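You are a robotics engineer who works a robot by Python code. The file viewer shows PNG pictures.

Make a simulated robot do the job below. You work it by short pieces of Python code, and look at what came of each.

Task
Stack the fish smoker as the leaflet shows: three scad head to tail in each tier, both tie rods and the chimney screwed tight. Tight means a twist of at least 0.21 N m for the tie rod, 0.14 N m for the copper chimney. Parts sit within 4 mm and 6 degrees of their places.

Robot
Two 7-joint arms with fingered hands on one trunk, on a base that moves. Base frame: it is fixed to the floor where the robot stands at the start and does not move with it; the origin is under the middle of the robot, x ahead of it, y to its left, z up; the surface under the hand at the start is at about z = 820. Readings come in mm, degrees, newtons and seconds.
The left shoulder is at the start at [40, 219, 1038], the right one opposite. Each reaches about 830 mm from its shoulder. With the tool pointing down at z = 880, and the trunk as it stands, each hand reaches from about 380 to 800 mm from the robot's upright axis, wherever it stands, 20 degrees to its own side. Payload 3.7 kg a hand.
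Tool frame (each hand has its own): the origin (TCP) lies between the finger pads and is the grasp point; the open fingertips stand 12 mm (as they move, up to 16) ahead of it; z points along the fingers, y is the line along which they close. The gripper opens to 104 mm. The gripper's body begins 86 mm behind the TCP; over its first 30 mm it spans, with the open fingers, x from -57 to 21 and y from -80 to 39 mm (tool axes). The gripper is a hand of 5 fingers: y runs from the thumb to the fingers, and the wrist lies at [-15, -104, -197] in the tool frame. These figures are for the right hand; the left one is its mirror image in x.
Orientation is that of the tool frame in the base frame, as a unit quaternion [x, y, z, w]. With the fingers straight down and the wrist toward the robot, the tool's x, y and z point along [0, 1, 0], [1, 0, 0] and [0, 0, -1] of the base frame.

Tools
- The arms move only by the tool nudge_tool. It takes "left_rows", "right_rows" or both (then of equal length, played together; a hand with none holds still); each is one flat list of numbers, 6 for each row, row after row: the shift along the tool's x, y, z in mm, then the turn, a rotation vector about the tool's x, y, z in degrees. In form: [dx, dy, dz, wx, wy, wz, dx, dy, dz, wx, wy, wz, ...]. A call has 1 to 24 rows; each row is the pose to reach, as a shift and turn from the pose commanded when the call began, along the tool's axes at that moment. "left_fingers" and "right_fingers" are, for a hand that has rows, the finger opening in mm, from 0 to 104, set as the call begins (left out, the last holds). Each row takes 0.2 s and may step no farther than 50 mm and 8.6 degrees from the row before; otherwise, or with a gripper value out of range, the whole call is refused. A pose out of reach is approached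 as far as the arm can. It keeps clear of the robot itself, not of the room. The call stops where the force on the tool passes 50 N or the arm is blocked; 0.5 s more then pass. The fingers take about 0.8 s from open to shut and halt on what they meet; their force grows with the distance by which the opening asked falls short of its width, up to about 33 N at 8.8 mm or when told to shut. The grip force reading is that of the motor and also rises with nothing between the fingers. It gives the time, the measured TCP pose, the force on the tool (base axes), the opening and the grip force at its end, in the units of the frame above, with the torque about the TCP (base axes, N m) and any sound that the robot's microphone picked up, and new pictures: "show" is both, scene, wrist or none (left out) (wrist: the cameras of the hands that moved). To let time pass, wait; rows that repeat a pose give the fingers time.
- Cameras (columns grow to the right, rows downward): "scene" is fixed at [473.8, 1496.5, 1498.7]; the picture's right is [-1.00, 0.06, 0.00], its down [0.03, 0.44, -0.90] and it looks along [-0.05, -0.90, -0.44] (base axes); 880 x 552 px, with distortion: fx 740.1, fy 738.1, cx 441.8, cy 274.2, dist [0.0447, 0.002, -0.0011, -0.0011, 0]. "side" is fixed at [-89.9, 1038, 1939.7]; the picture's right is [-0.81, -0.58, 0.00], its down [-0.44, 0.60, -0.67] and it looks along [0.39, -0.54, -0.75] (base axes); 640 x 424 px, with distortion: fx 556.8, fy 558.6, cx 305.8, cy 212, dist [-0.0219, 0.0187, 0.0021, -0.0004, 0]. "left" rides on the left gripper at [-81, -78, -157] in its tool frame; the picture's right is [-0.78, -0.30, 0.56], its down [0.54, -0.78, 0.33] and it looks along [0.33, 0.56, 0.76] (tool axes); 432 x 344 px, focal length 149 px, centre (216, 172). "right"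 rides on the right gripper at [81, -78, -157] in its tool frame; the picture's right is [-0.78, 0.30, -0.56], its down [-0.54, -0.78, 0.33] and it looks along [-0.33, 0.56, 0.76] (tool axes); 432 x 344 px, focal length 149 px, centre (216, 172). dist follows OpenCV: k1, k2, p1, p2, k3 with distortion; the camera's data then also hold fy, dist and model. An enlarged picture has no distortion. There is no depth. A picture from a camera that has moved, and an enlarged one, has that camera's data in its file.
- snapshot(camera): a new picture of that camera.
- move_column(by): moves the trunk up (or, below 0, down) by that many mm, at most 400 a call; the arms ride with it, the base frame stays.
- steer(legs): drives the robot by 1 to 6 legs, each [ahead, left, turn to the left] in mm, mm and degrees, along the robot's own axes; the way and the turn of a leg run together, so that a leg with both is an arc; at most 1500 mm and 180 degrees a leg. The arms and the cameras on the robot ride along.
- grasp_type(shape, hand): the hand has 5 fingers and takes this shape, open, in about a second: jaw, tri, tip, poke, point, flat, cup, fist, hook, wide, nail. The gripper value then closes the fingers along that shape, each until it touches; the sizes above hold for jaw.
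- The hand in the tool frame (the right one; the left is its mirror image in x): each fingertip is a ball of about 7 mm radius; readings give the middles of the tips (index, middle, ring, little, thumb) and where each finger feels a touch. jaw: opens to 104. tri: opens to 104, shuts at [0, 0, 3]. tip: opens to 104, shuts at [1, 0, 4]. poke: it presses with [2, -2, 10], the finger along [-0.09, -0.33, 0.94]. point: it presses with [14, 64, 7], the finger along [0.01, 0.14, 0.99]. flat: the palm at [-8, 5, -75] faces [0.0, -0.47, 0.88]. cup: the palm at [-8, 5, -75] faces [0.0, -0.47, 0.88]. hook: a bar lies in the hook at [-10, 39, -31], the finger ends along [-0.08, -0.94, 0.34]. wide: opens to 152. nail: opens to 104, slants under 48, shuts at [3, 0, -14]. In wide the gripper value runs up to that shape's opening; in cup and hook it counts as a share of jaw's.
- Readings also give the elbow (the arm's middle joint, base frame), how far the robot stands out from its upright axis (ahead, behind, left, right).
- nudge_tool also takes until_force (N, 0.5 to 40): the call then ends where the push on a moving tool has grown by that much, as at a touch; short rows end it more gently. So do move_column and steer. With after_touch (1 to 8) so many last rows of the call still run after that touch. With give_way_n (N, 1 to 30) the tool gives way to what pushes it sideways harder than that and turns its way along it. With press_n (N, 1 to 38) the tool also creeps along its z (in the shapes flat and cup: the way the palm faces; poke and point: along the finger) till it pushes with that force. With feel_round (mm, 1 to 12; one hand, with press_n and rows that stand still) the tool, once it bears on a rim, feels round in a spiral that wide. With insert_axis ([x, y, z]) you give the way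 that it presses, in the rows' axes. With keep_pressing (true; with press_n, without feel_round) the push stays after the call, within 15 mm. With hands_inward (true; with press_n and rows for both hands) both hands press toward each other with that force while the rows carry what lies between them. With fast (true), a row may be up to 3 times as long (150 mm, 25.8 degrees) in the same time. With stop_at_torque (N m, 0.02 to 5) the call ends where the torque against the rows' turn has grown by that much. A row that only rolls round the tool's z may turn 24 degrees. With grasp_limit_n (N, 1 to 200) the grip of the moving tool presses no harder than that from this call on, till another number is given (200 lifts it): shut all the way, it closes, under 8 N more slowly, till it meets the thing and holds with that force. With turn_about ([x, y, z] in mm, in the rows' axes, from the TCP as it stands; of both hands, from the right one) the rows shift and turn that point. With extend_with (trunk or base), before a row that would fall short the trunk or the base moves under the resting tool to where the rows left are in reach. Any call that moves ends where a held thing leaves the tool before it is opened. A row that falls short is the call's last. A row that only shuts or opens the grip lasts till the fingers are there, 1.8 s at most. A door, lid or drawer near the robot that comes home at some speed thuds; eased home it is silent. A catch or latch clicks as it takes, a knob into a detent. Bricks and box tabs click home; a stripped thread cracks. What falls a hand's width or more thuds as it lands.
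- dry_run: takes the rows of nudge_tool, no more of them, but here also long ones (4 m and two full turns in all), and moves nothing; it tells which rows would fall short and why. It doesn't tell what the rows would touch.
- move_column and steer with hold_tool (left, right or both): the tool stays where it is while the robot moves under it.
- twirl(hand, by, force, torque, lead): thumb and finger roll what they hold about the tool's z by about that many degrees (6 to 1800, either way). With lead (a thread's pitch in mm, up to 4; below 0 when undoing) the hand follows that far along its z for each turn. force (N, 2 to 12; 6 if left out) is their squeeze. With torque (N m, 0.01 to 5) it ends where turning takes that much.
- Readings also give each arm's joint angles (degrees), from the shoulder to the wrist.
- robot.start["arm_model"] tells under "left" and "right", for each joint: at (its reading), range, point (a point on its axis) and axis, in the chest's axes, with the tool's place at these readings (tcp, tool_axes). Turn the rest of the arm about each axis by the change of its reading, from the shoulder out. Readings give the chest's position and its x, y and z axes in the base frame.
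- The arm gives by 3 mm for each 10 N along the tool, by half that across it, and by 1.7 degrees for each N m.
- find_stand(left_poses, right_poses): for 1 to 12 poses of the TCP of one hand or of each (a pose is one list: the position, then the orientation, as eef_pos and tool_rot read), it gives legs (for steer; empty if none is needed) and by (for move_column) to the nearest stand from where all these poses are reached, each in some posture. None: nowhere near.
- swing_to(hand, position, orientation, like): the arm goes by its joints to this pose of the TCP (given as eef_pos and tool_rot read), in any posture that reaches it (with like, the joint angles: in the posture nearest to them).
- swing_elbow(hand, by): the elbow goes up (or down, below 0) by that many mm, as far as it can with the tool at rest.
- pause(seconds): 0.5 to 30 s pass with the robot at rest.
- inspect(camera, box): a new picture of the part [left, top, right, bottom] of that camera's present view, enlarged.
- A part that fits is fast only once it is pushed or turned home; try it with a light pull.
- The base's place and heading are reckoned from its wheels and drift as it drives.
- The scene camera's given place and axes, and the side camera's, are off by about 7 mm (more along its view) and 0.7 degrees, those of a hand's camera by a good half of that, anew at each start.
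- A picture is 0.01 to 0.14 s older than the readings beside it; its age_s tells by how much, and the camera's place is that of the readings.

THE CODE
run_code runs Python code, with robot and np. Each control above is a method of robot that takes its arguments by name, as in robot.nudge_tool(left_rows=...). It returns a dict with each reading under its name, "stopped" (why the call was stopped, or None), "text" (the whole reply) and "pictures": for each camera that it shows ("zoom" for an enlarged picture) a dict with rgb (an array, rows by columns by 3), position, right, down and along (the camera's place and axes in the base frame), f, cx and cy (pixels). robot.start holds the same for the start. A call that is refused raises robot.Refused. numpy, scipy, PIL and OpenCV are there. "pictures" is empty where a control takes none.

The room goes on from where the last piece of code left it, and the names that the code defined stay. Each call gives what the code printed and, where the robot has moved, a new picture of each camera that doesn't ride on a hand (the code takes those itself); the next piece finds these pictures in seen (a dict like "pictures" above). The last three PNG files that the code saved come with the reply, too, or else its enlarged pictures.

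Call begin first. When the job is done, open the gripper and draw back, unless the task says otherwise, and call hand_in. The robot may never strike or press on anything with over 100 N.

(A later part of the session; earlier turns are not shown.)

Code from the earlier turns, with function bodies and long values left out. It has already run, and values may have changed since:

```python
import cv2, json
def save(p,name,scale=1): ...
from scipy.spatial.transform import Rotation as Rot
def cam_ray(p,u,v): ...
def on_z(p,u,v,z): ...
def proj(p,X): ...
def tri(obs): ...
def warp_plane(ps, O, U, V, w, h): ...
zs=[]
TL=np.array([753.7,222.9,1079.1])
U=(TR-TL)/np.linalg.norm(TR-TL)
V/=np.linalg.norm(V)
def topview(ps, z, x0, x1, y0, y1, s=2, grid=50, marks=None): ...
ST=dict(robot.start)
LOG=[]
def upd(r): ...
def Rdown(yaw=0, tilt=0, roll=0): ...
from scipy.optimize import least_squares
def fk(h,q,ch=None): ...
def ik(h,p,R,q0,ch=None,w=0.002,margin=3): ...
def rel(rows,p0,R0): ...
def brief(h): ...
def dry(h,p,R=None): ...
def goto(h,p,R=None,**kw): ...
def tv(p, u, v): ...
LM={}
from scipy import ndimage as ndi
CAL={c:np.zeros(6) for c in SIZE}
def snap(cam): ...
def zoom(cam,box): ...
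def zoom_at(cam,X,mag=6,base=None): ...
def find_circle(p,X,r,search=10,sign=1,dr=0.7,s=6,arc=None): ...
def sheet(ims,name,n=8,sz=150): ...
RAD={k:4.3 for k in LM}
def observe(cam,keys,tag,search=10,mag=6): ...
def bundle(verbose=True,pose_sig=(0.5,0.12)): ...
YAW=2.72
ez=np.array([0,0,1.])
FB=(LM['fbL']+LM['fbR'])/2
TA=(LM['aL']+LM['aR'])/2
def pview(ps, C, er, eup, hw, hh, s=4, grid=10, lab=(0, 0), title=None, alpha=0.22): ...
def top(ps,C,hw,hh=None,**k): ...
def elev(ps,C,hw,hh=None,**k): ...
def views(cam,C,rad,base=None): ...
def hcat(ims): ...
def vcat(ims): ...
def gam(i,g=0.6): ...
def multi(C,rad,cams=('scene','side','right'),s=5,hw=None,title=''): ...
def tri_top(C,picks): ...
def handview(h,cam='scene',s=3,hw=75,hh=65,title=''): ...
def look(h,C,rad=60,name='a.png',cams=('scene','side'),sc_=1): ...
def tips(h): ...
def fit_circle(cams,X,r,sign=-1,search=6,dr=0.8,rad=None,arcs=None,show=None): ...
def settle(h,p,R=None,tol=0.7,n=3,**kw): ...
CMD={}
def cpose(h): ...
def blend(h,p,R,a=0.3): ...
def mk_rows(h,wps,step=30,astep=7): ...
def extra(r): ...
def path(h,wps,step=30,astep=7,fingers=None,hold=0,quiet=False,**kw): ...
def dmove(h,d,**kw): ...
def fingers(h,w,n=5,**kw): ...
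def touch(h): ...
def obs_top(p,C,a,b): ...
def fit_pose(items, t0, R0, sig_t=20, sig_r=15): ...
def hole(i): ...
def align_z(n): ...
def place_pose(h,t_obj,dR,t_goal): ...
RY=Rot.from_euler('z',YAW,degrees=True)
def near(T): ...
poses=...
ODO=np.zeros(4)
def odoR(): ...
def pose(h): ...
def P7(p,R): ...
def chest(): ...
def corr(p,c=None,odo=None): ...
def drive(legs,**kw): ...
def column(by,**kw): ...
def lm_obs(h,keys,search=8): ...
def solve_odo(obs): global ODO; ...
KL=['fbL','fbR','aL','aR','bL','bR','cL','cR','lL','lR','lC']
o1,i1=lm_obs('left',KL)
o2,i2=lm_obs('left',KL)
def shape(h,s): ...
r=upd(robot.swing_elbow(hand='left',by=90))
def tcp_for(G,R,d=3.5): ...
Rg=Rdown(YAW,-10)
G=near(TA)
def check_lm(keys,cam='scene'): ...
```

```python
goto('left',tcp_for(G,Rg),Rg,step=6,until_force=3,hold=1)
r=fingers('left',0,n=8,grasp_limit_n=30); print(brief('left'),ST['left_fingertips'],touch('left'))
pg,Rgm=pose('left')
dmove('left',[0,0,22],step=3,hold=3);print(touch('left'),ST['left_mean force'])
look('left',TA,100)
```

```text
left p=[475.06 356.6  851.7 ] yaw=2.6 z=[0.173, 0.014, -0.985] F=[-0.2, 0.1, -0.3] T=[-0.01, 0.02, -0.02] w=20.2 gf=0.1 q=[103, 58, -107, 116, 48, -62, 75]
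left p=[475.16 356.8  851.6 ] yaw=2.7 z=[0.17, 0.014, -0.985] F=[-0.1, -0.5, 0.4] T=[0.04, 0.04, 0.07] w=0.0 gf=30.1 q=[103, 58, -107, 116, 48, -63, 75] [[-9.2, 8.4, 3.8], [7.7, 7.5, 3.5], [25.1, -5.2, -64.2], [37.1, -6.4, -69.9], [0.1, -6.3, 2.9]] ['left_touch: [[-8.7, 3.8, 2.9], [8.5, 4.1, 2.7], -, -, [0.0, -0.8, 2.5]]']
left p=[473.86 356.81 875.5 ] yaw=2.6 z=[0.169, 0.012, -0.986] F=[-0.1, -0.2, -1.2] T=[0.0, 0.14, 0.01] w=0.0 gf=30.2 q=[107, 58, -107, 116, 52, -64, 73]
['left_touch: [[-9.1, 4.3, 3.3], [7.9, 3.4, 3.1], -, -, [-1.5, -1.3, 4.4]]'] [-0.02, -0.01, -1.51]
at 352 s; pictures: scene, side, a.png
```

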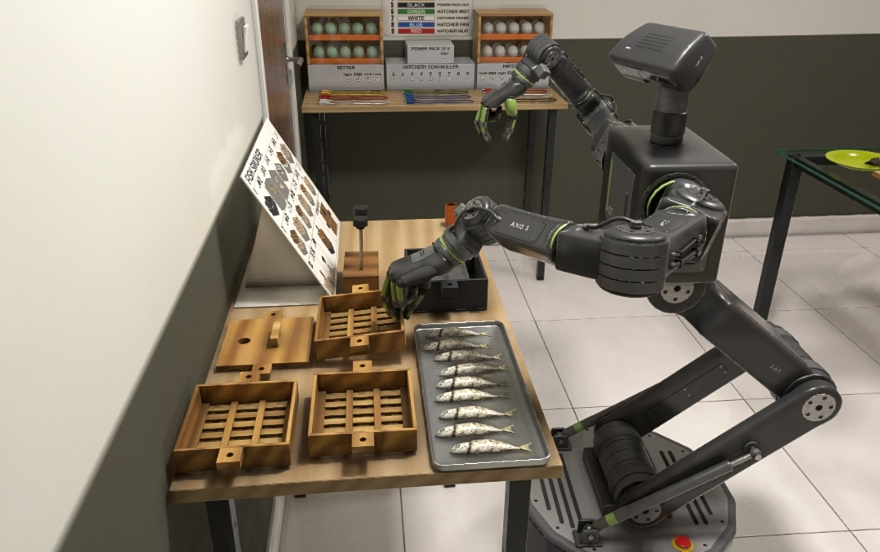

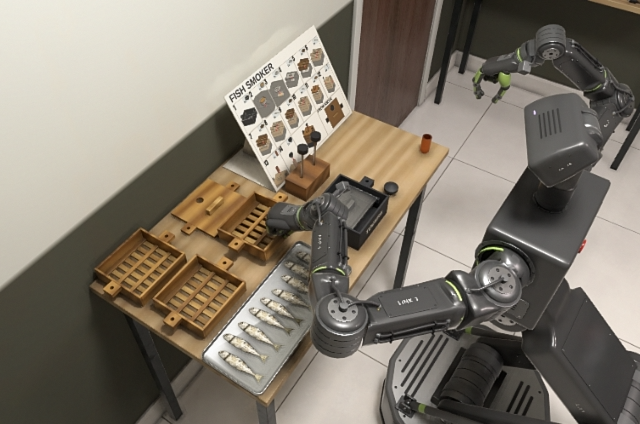

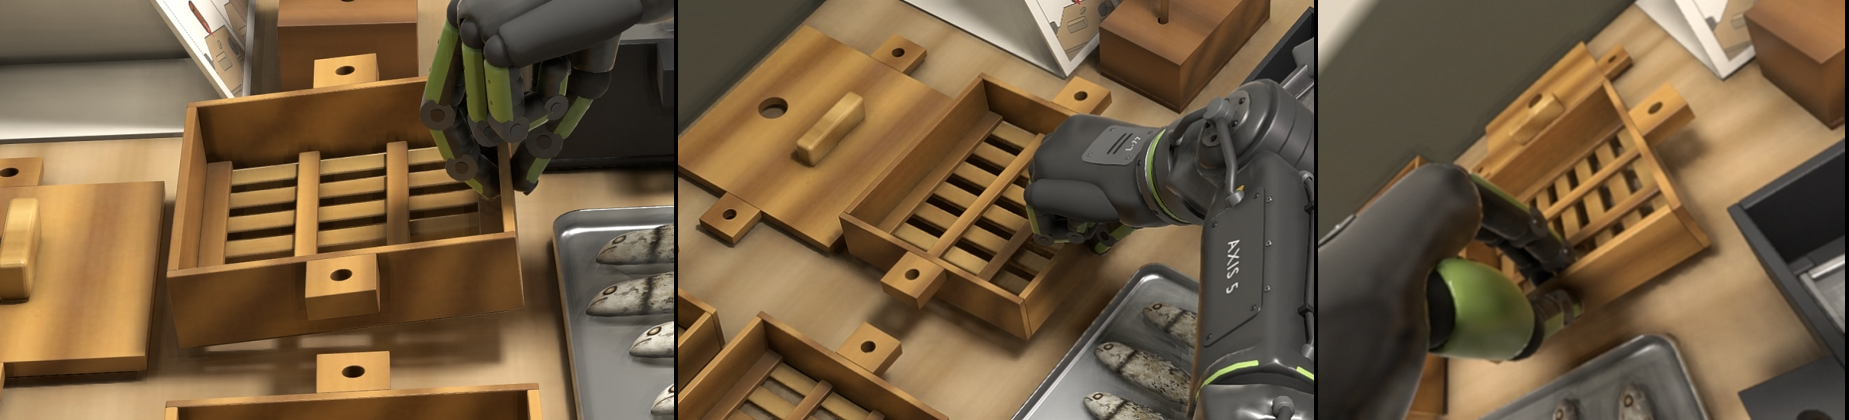

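```python
def seg(a,b,n,trim=0.06):
    a=np.array(a,float);b=np.array(b,float); t=np.linspace(trim,1-trim,n)[:,None]
    return a+(b-a)*t, np.tile((b-a)/np.linalg.norm(b-a),(n,1))
def circ(c,r,n):
    th=np.linspace(0,2*np.pi,n,endpoint=False)
    return np.array(c)+r*np.c_[np.cos(th),np.sin(th),0*th], np.c_[-np.sin(th),np.cos(th),0*th]
def mk_model(parts): return np.vstack([p for p,t in parts]),np.vstack([t for p,t in parts])
def rect(a,b,z,n): return [seg([a,-b,z],[a,b,z],n),seg([-a,-b,z],[-a,b,z],n),seg([-a,b,z],[a,b,z],n),seg([-a,-b,z],[a,-b,z],n)]
def ears():
    P=[]
    for s in(1,-1):
        P+=[circ([0,92*s,0],4.5,20),seg([15,77*s,0],[15,107*s,0],6),seg([-15,77*s,0],[-15,107*s,0],6),seg([-15,107*s,0],[15,107*s,0],6)]
    return P
TIERM=mk_model(rect(74.6,77.1,0,20)+rect(70,72.2,0,20)+ears())
def edge_fit(pics,model,t,R,ranges=(3,2,1.2,0.8,0.8),show=None,sig=(30,15)):
    P,T=model; t=np.array(t,float); t00,R00=t.copy(),R
    G=[ndi.gaussian_filter(np.log(np.asarray(p['rgb']).astype(float).mean(2)+15),0.9) for p in pics]
    for rg in ranges:
        M=[]
        for p,g in zip(pics,G):
            X=t+R.apply(P); uv=proj(p,X); tv_=proj(p,X+R.apply(T)*0.5)-uv
            tv_/=np.linalg.norm(tv_,axis=1)[:,None]+1e-9; n=np.c_[-tv_[:,1],tv_[:,0]]
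            k=p['f']/((X-p['position'])@p['along']) # px per mm
            L=max(2.,rg*np.median(k)); o=np.arange(-L,L+.01,0.25)
            def samp(off):
                return sum(ndi.map_coordinates(g,[uv[:,1:2]+n[:,1:2]*(o+off)+tv_[:,1:2]*a,uv[:,0:1]+n[:,0:1]*(o+off)+tv_[:,0:1]*a],order=1,mode='nearest') for a in(-1.5,0,1.5))/3
            d=np.abs(samp(.5)-samp(-.5)); w=np.minimum(d,0.12)*np.exp(-0.5*(o/L)**2*1.5)+0.15*d
            j=w.argmax(1); dm=d[np.arange(len(j)),j]
            ok=(dm>0.025)&(j>0)&(j<len(o)-1)&(uv[:,0]>3)&(uv[:,1]>3)&(uv[:,0]<g.shape[1]-4)&(uv[:,1]<g.shape[0]-4)
            M.append((p,ok,uv+n*o[j][:,None],n,k))
        def f(x):
            R2=Rot.from_rotvec(x[3:],degrees=True)*R; X=t+x[:3]+R2.apply(P)
            return np.r_[np.concatenate([(((proj(p,X)-q)*n).sum(1)/k)[ok] for p,ok,q,n,k in M]),(t+x[:3]-t00)/sig[0]*0.3,np.degrees((R2*R00.inv()).as_rotvec())/sig[1]*0.3]
        s=least_squares(f,np.zeros(6),loss='cauchy',f_scale=max(0.2,rg/4))
        t=t+s.x[:3]; R=Rot.from_rotvec(s.x[3:],degrees=True)*R
    inl=(np.abs(s.fun[:-6])<0.35).sum()/(len(P)*len(pics))
    if show is not None:
        for p in pics:
            im=np.ascontiguousarray(np.asarray(p['rgb']).astype(np.uint8)).copy()
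            for u in proj(p,t+R.apply(P)):
                if abs(u[0])<5000: cv2.circle(im,(int(u[0]*16),int(u[1]*16)),18,(0,255,255),-1,cv2.LINE_AA,4)
            show.append(im)
    return t,R,inl
def tilt_of(R): return (RY.inv()*R).as_rotvec(degrees=True)
def tier_pose(t0,R0,model=None,cams=('scene','side'),search=8,name='b.png',holes=True):
    model=TIERM if model is None else model
    pics=[views(c,t0,100)[1] for c in cams]
    t0=np.array(t0,float); best=None
    starts=[(t0,R0)]
    if holes:
        H=[]
        for s in(1,-1):
            ob=[]
            for p in pics:
                Y,rr_,s_,vis=find_circle(p,t0+R0.apply([0,92*s,0]),4.5,search,1,0.4,s=4)
                if s_>0.55: ob.append((p,*proj(p,Y)))
            H+=[(np.array([0,92.*s,0]),o) for o in ob]
        if len(H)>=3:
            t1,R1,e=fit_pose(H,t0,R0,10,3); starts=[(t1,R1)]
    for t1,R1 in starts:
        for dp in(0,-2.5,2.5):
            t,R,inl=edge_fit(pics,model,t1,R1*Rot.from_rotvec([0,dp,0],degrees=True),ranges=(2,1.5,1.0,0.8))
            if best is None or inl>best[2]: best=(t,R,inl)
    ims=[]; t,R,inl=edge_fit(pics,model,best[0],best[1],ranges=(0.8,0.6),show=ims)
    if name: save(hcat(ims),name)
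    print('tier',t,'rot',tilt_of(R),'inl %.2f'%inl)
    return t,R
t,Ro=tier_pose(TA+[0,0,15],RY*Rot.from_rotvec([0,6,0],degrees=True))
upd(robot.pause(seconds=5))
t,Ro=tier_pose(t,Ro,holes=False)
```

```text
tier [550.28 358.53 879.15] rot [-1.15  5.16 -0.78] inl 0.84
tier [550.41 358.5  878.64] rot [-1.07  8.14 -0.58] inl 0.31
at 357 s; pictures: scene, side, b.png
```

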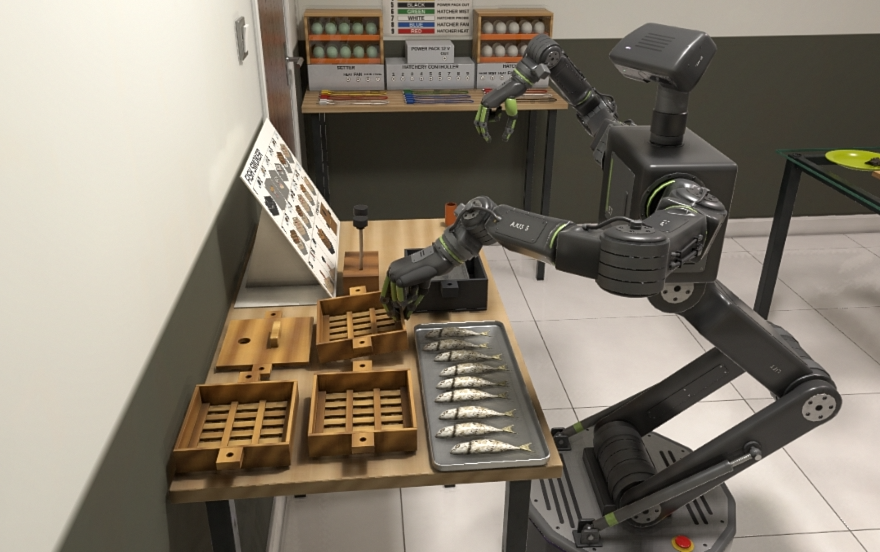

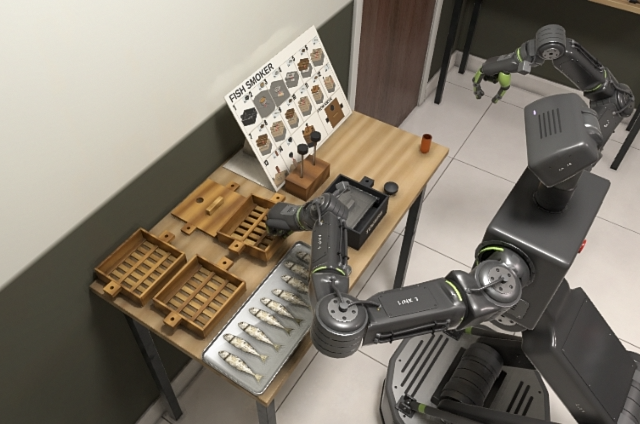

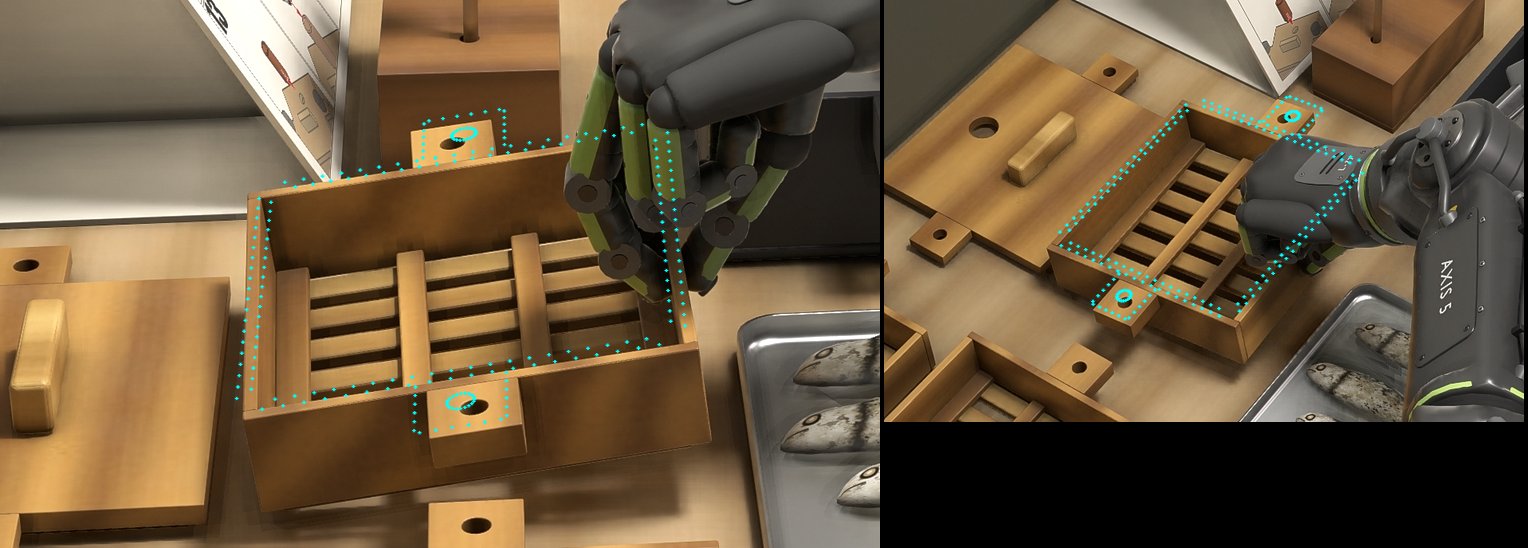

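```python
t,Ro=tier_pose(t-[0,0,3],Ro)
r=upd(robot.pause(seconds=3)); LOG.append(r['text'])
print(brief('left'),ST['left_fingertips'],touch('left'),ST['left_mean force'])
t,Ro=tier_pose(t,Ro)
save(handview('left',s=6,hw=60,hh=65),'a.png')
```

```text
tier [550.3  362.69 877.79] rot [-0.83  5.9   2.1 ] inl 0.84
left p=[473.76 356.81 875.4 ] yaw=2.6 z=[0.169, 0.012, -0.986] F=[-0.5, 0.0, -1.3] T=[0.01, 0.1, -0.02] w=0.0 gf=29.9 q=[107, 58, -107, 116, 52, -64, 73] [[-8.3, 7.8, 4.6], [9.5, 7.6, 4.1], [25.1, -5.2, -64.2], [37.1, -6.4, -69.9], [0.3, -5.3, 2.9]] ['left_touch: [[-8.7, 3.6, 3.2], [8.8, 4.1, 3.1], -, -, [-0.6, -0.9, 4.2]]'] [-0.01, -0.18, -1.68]
tier [550.26 361.33 877.92] rot [-0.88  5.87  1.02] inl 0.82
at 360 s; pictures: scene, side, b.png, a.png
```

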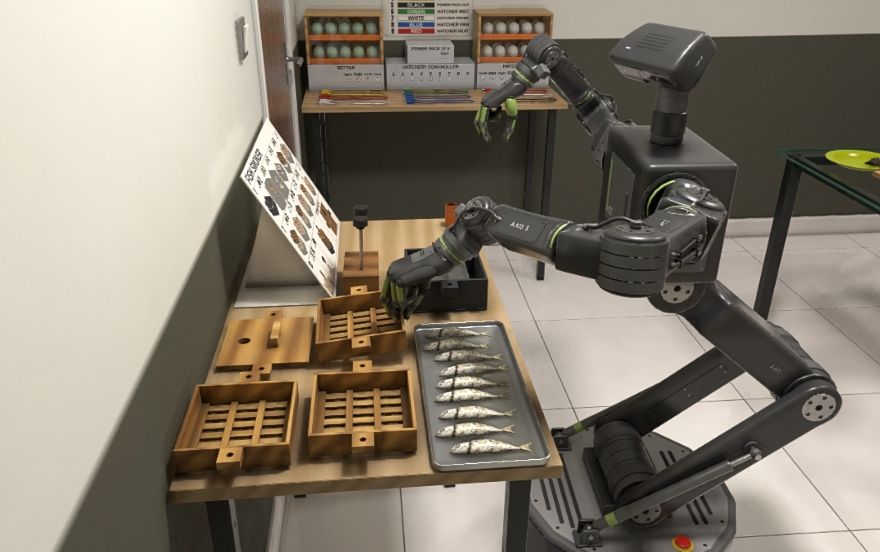

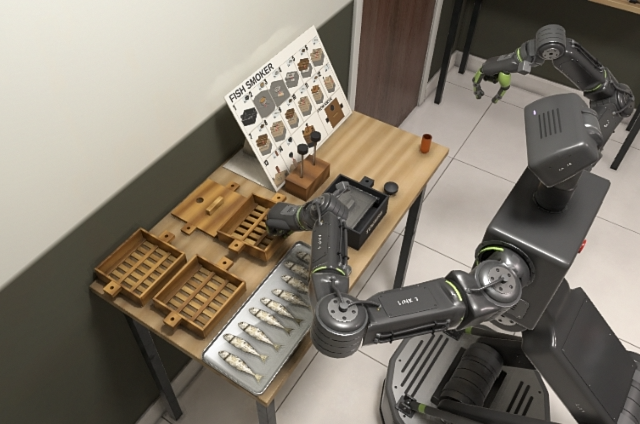

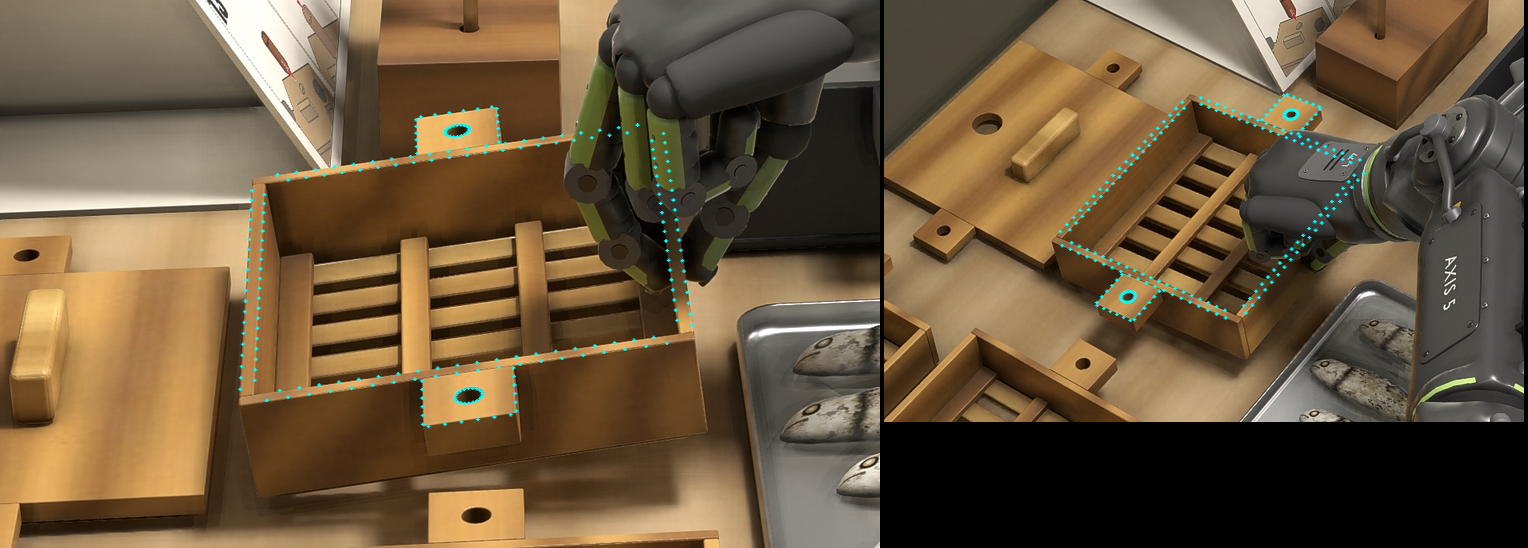

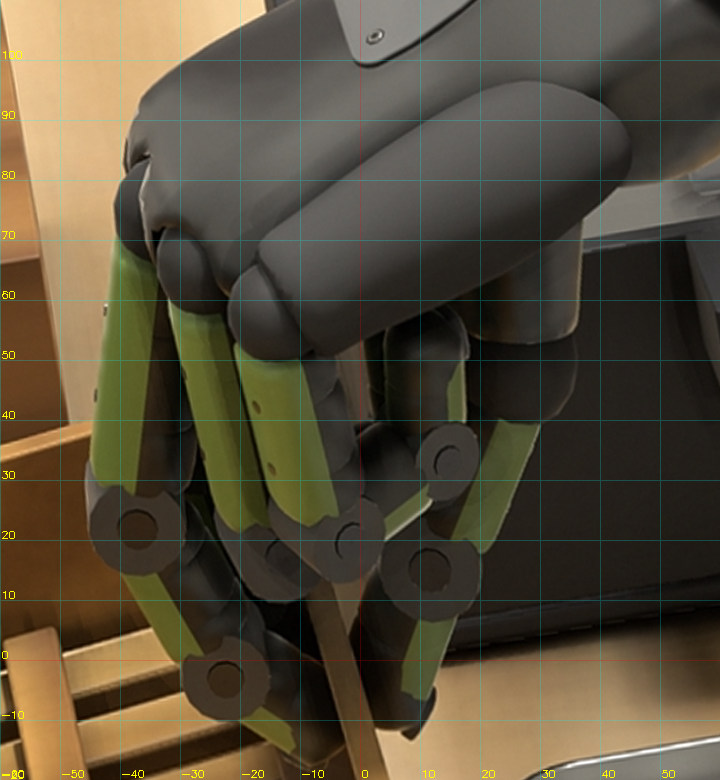

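```python
def hold_rel(h,t,Ro):
    p,R=cpose(h); return R.inv().apply(t-p), R.inv()*Ro
def hand_for(relp,t,Ro):
    R=Ro*relp[1].inv(); return np.array(t,float)-R.apply(relp[0]),R
def obj_now(h,relp):
    p,R=cpose(h); return p+R.apply(relp[0]),R*relp[1]
rl=hold_rel('left',t,Ro*Rot.from_rotvec([0,0,-0.5],degrees=True))
H=36.3
w=[hand_for(rl,[548,360,920],RY),hand_for(rl,[520,355,960],RY),hand_for(rl,[410,340,965],RY),hand_for(rl,[FB[0],FB[1],965],RY),hand_for(rl,[FB[0],FB[1],950],RY)]
print(dry('left',*w[-1]).split('\n')[0], dry('left',*hand_for(rl,[FB[0],FB[1],925],RY)).split('\n')[0])
path('left',w,step=12,astep=2,hold=3)
t,Ro=tier_pose(*obj_now('left',rl)); print(ST['left_elbow'])
```

```text
every row is in reach every row is in reach
  > left hand out of reach, approached as far as the arm can: row 17 (row 17: joint 4 at its end (1 is at the shoulder); short by 4.0 mm and 0.0 degrees)
left p=[349.55 338.79 953.6 ] yaw=2.1 z=[0.27, 0.026, -0.962] F=[-0.7, 0.5, -1.6] T=[-0.01, 0.13, -0.02] w=0.0 gf=30.0 q=[120, 67, -101, 144, 59, -82, 81]
tier [424.45 341.6  963.44] rot [-0.28  0.19  0.34] inl 0.84
[106.1, 622.8, 1102.6]
at 364 s; pictures: scene, side, b.png
```

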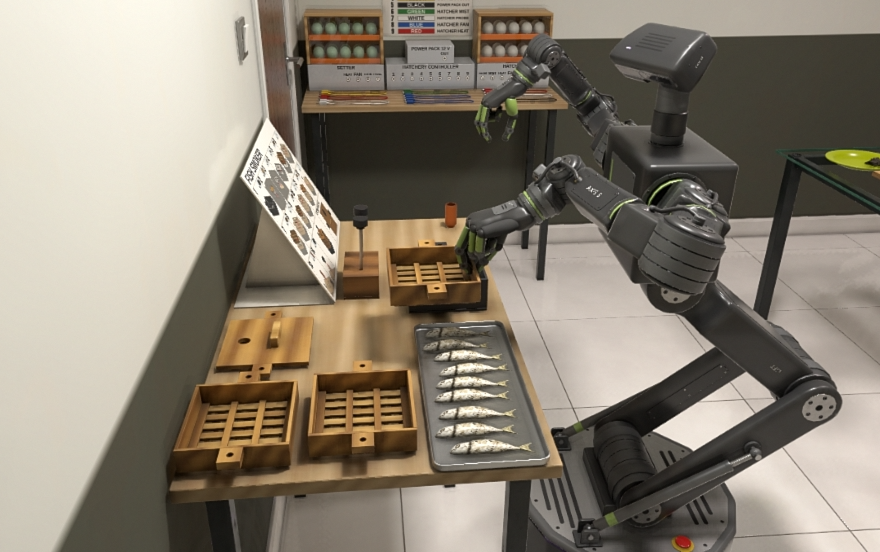

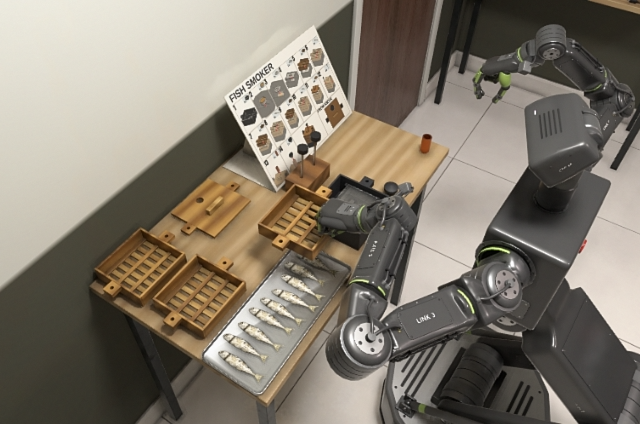

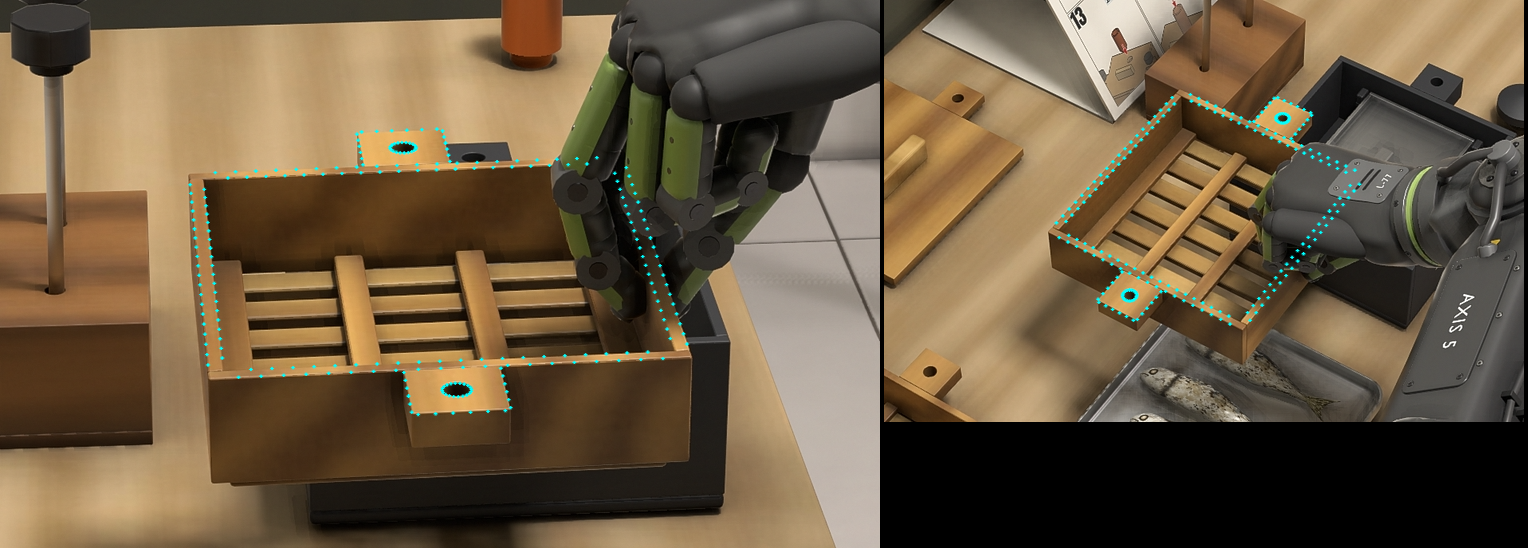

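```python
rl=hold_rel('left',t,Ro)
w=[hand_for(rl,[432,320,962],RY),hand_for(rl,[425,230,960],RY),hand_for(rl,[FB[0],FB[1],955],RY),hand_for(rl,[FB[0],FB[1],942],RY)]
p0,R0=cpose('left'); print(robot.dry_run(left_rows=rel(w,p0,R0))['text'].split('\n')[0])
path('left',w,step=12,astep=2,hold=3)
t,Ro=tier_pose(*obj_now('left',rl)); print(ST['left_elbow'],FB)
```

```text
every row is in reach
left p=[316.24 180.11 931.1 ] yaw=1.6 z=[0.274, 0.032, -0.961] F=[0.0, 0.1, -0.9] T=[-0.04, 0.11, -0.01] w=0.0 gf=29.8 q=[116, 26, -97, 141, 61, -99, 115]
tier [391.9  182.61 942.01] rot [ 0.23  0.19 -0.32] inl 0.70
[248.9, 456.2, 1160.1] [392.03 183.63 890.64]
at 368 s; pictures: scene, side, b.png
```

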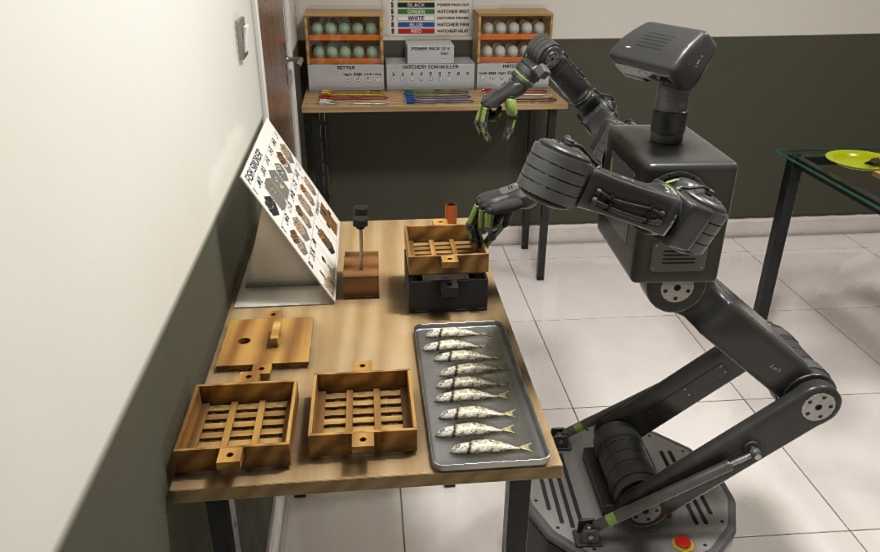

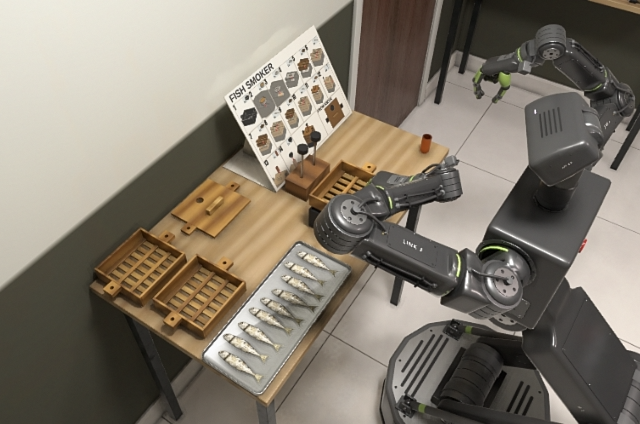

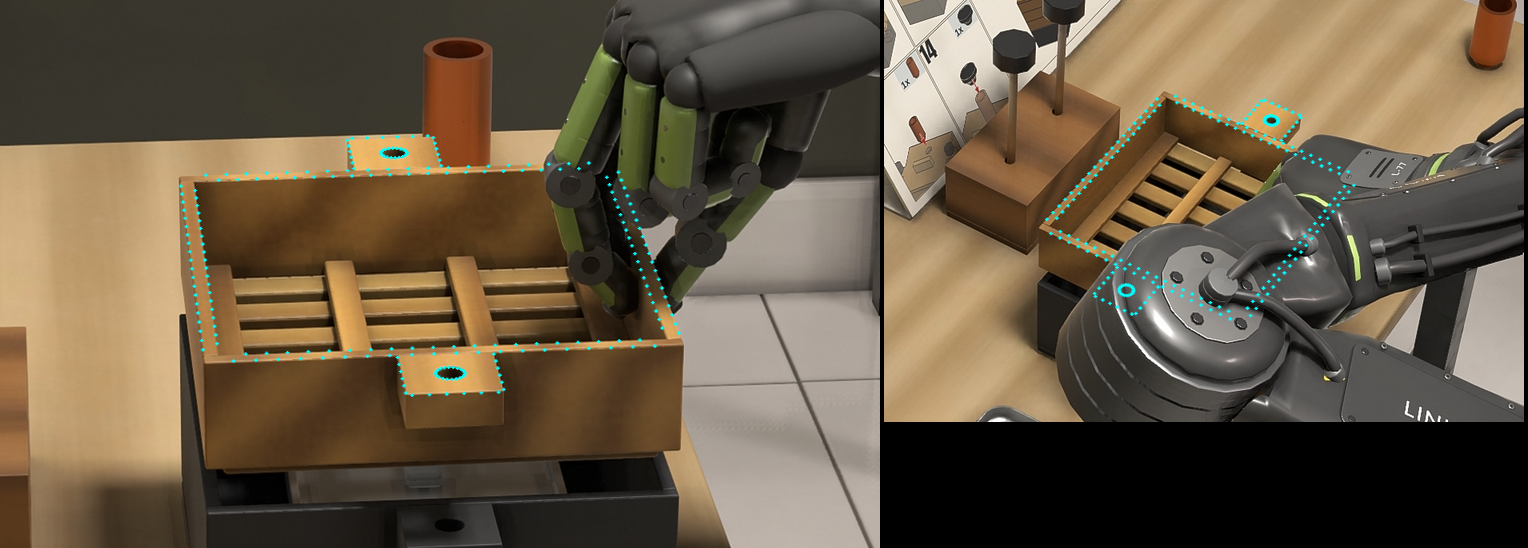

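```python
rl=hold_rel('left',t,Ro)
goto('left',*hand_for(rl,[FB[0],FB[1],936],RY),step=3,hold=2)
t,Ro=tier_pose(*obj_now('left',rl),search=4); rl=hold_rel('left',t,Ro)
err=t[:2]-FB[:2]
if np.abs(err).max()<2 and np.abs(tilt_of(Ro)).max()<1.5:
    r=path('left',[hand_for(rl,[FB[0],FB[1],934],RY),hand_for(rl,[FB[0],FB[1],923],RY)],step=1.2,until_force=3)
    t,Ro=tier_pose(*obj_now('left',rl),search=5)
```

```text
left p=[317.04 180.81 924.9 ] yaw=2.1 z=[0.278, 0.026, -0.96] F=[0.5, 0.4, -1.0] T=[0.0, 0.09, 0.01] w=0.0 gf=29.4 q=[115, 26, -98, 141, 59, -100, 116]
tier [391.8  183.79 936.19] rot [-0.21 -0.18  0.23] inl 0.72
  > stopped in row 11 (left hand): the force on the tool changed by as much as was asked; the commanded pose now lies on the row's line, as far along as the tool got
STOPPED: stopped in row 11 (left hand): the force on the tool changed by as much as was asked; the commanded pose now lies on the row's line, as far along as the tool got
left p=[316.14 180.71 915.9 ] yaw=1.6 z=[0.275, 0.034, -0.961] F=[-0.1, -0.1, -1.4] T=[-0.01, 0.1, -0.01] w=0.0 gf=30.0 q=[114, 25, -100, 142, 58, -99, 117]
tier [392.47 184.21 927.77] rot [-0.04 -0.08  0.09] inl 0.72
at 372 s; pictures: scene, side, b.png
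```

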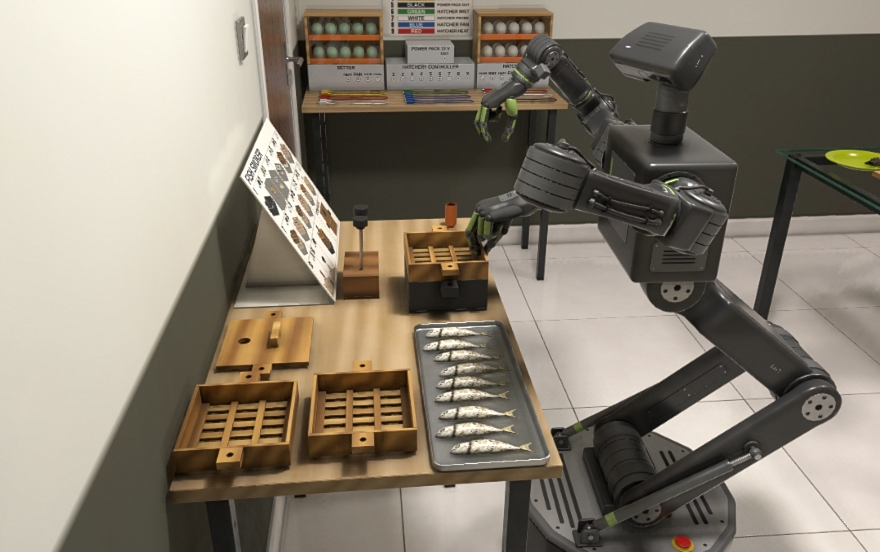

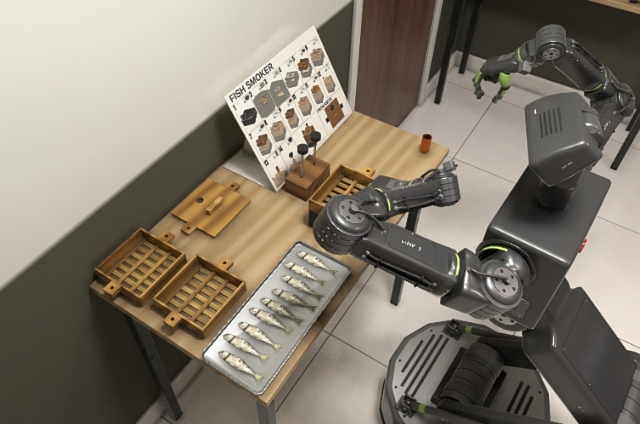

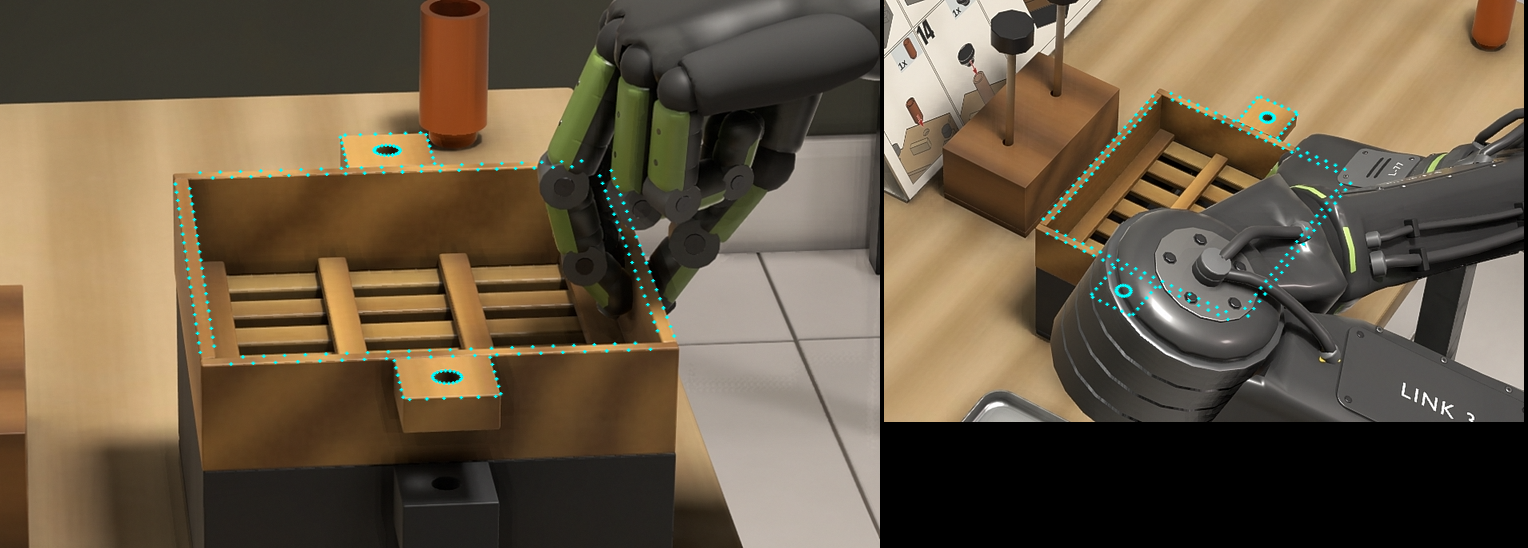

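```python
fingers('left',18)
p0,R0=cpose('left')
path('left',[(p0+[1,0,40],R0),([370,230,1000],Rdown(YAW,-8))],step=10,hold=1)
shape('left','tip'); fingers('left',32)
path('left',[([400,290,1010],Rdown(YAW))],step=20,hold=2)
T1,R1=tier_pose([FB[0],FB[1],927.7],RY,search=4)
C=T1-35.5*ez
v=views('left',C,80)
save(hcat([top(v,C,85,80,s=4,title='slat level'),top(v,C+5*ez,85,80,s=4,title='divider level')]),'c.png')
```

```text
left p=[ 371.87  228.77 1001.  ] yaw=2.7 z=[0.133, 0.0, -0.991] F=[0.6, -0.7, -0.3] T=[0.0, 0.0, 0.01] w=18.1 gf=0.0 q=[119, 41, -89, 126, 75, -91, 87]
left p=[ 400.41  289.55 1009.7 ] yaw=2.6 z=[-0.003, -0.006, -1.0] F=[0.1, -0.4, 0.1] T=[0.03, -0.01, 0.02] w=30.5 gf=0.1 q=[118, 48, -90, 115, 82, -88, 69]
tier [392.55 184.17 927.6 ] rot [-0.    0.08  0.09] inl 0.67
at 381 s; pictures: scene, side, b.png, c.png
```

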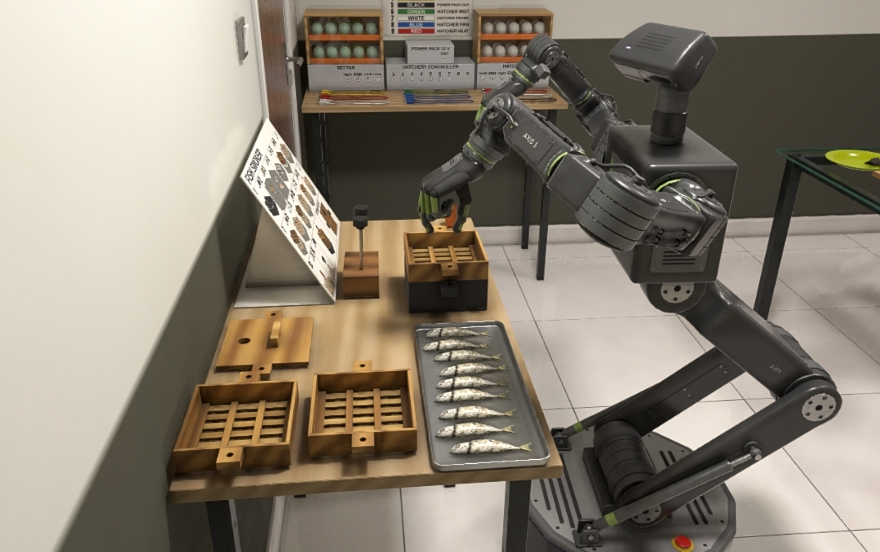

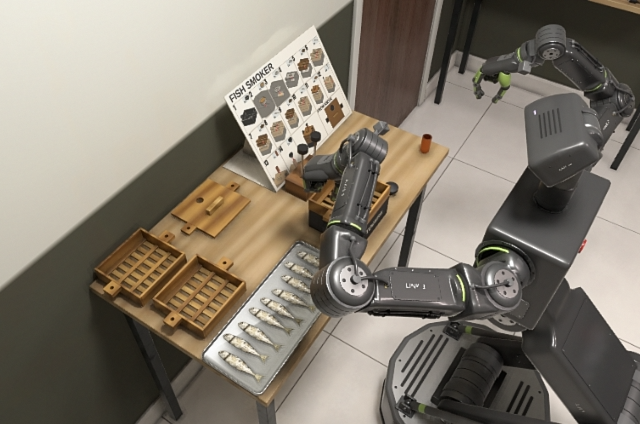

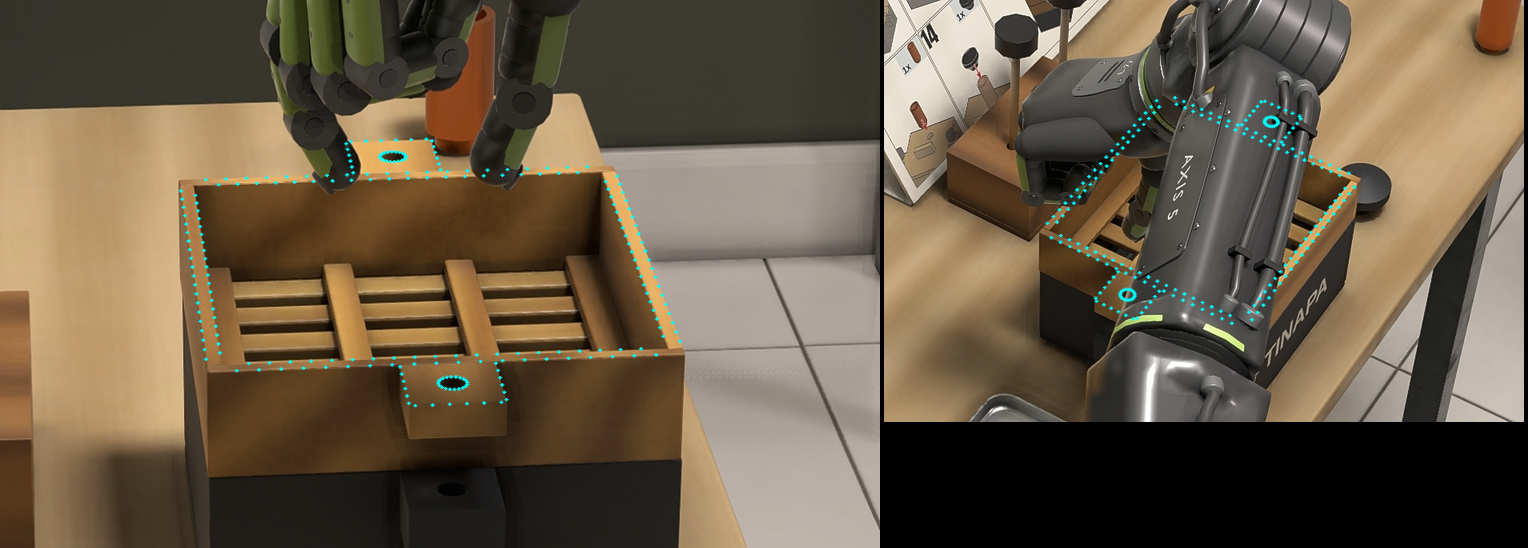

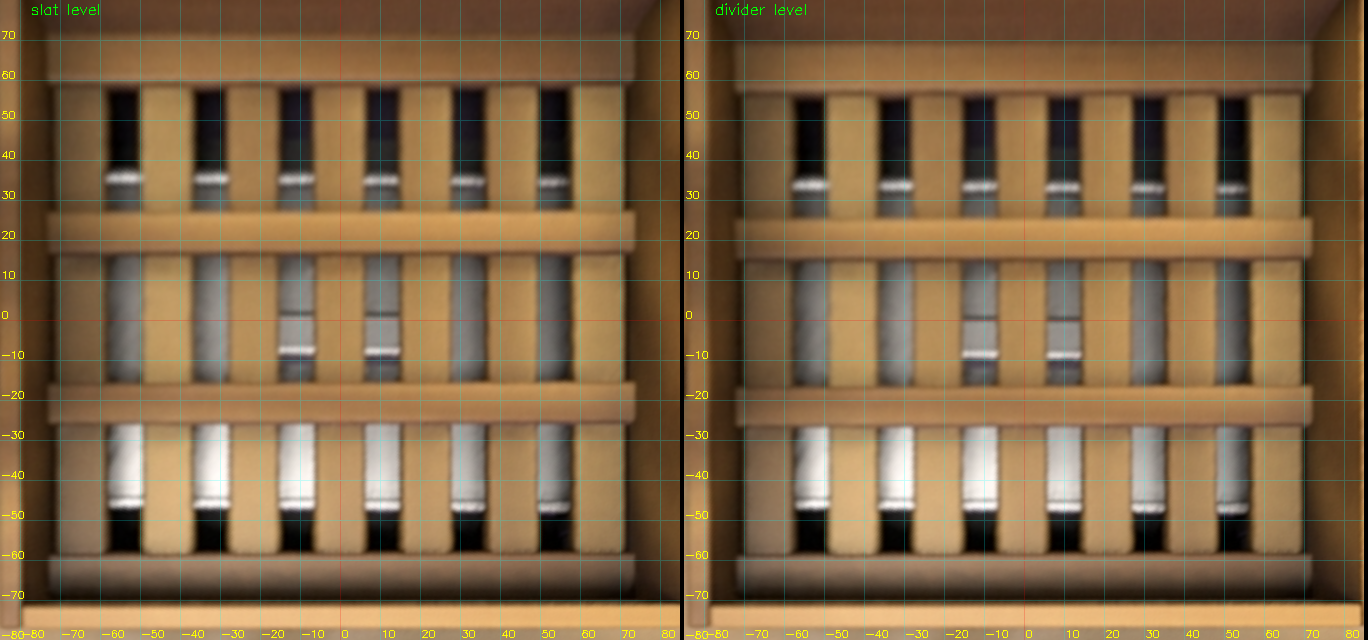

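```python
def leaf(x0,y0,w,h,k=3):
    im=np.ascontiguousarray(warp_plane(zs,TL+U*0.2*x0+V*0.2*y0,U*0.2/k,V*0.2/k,w*k,h*k))
    for x in range(int(np.ceil(x0/20))*20,x0+w,20):
        cv2.line(im,((x-x0)*k,0),((x-x0)*k,12),(0,0,255),1); cv2.putText(im,str(x),((x-x0)*k+2,22),0,0.4,(0,0,255),1)
    return im
save(leaf(420,660,310,220,4),'a.png'); save(leaf(1760,230,320,220,4),'b.png'); save(leaf(1110,660,290,220,4),'c.png')
```

```text
at 381 s; pictures: a.png, b.png, c.png
```

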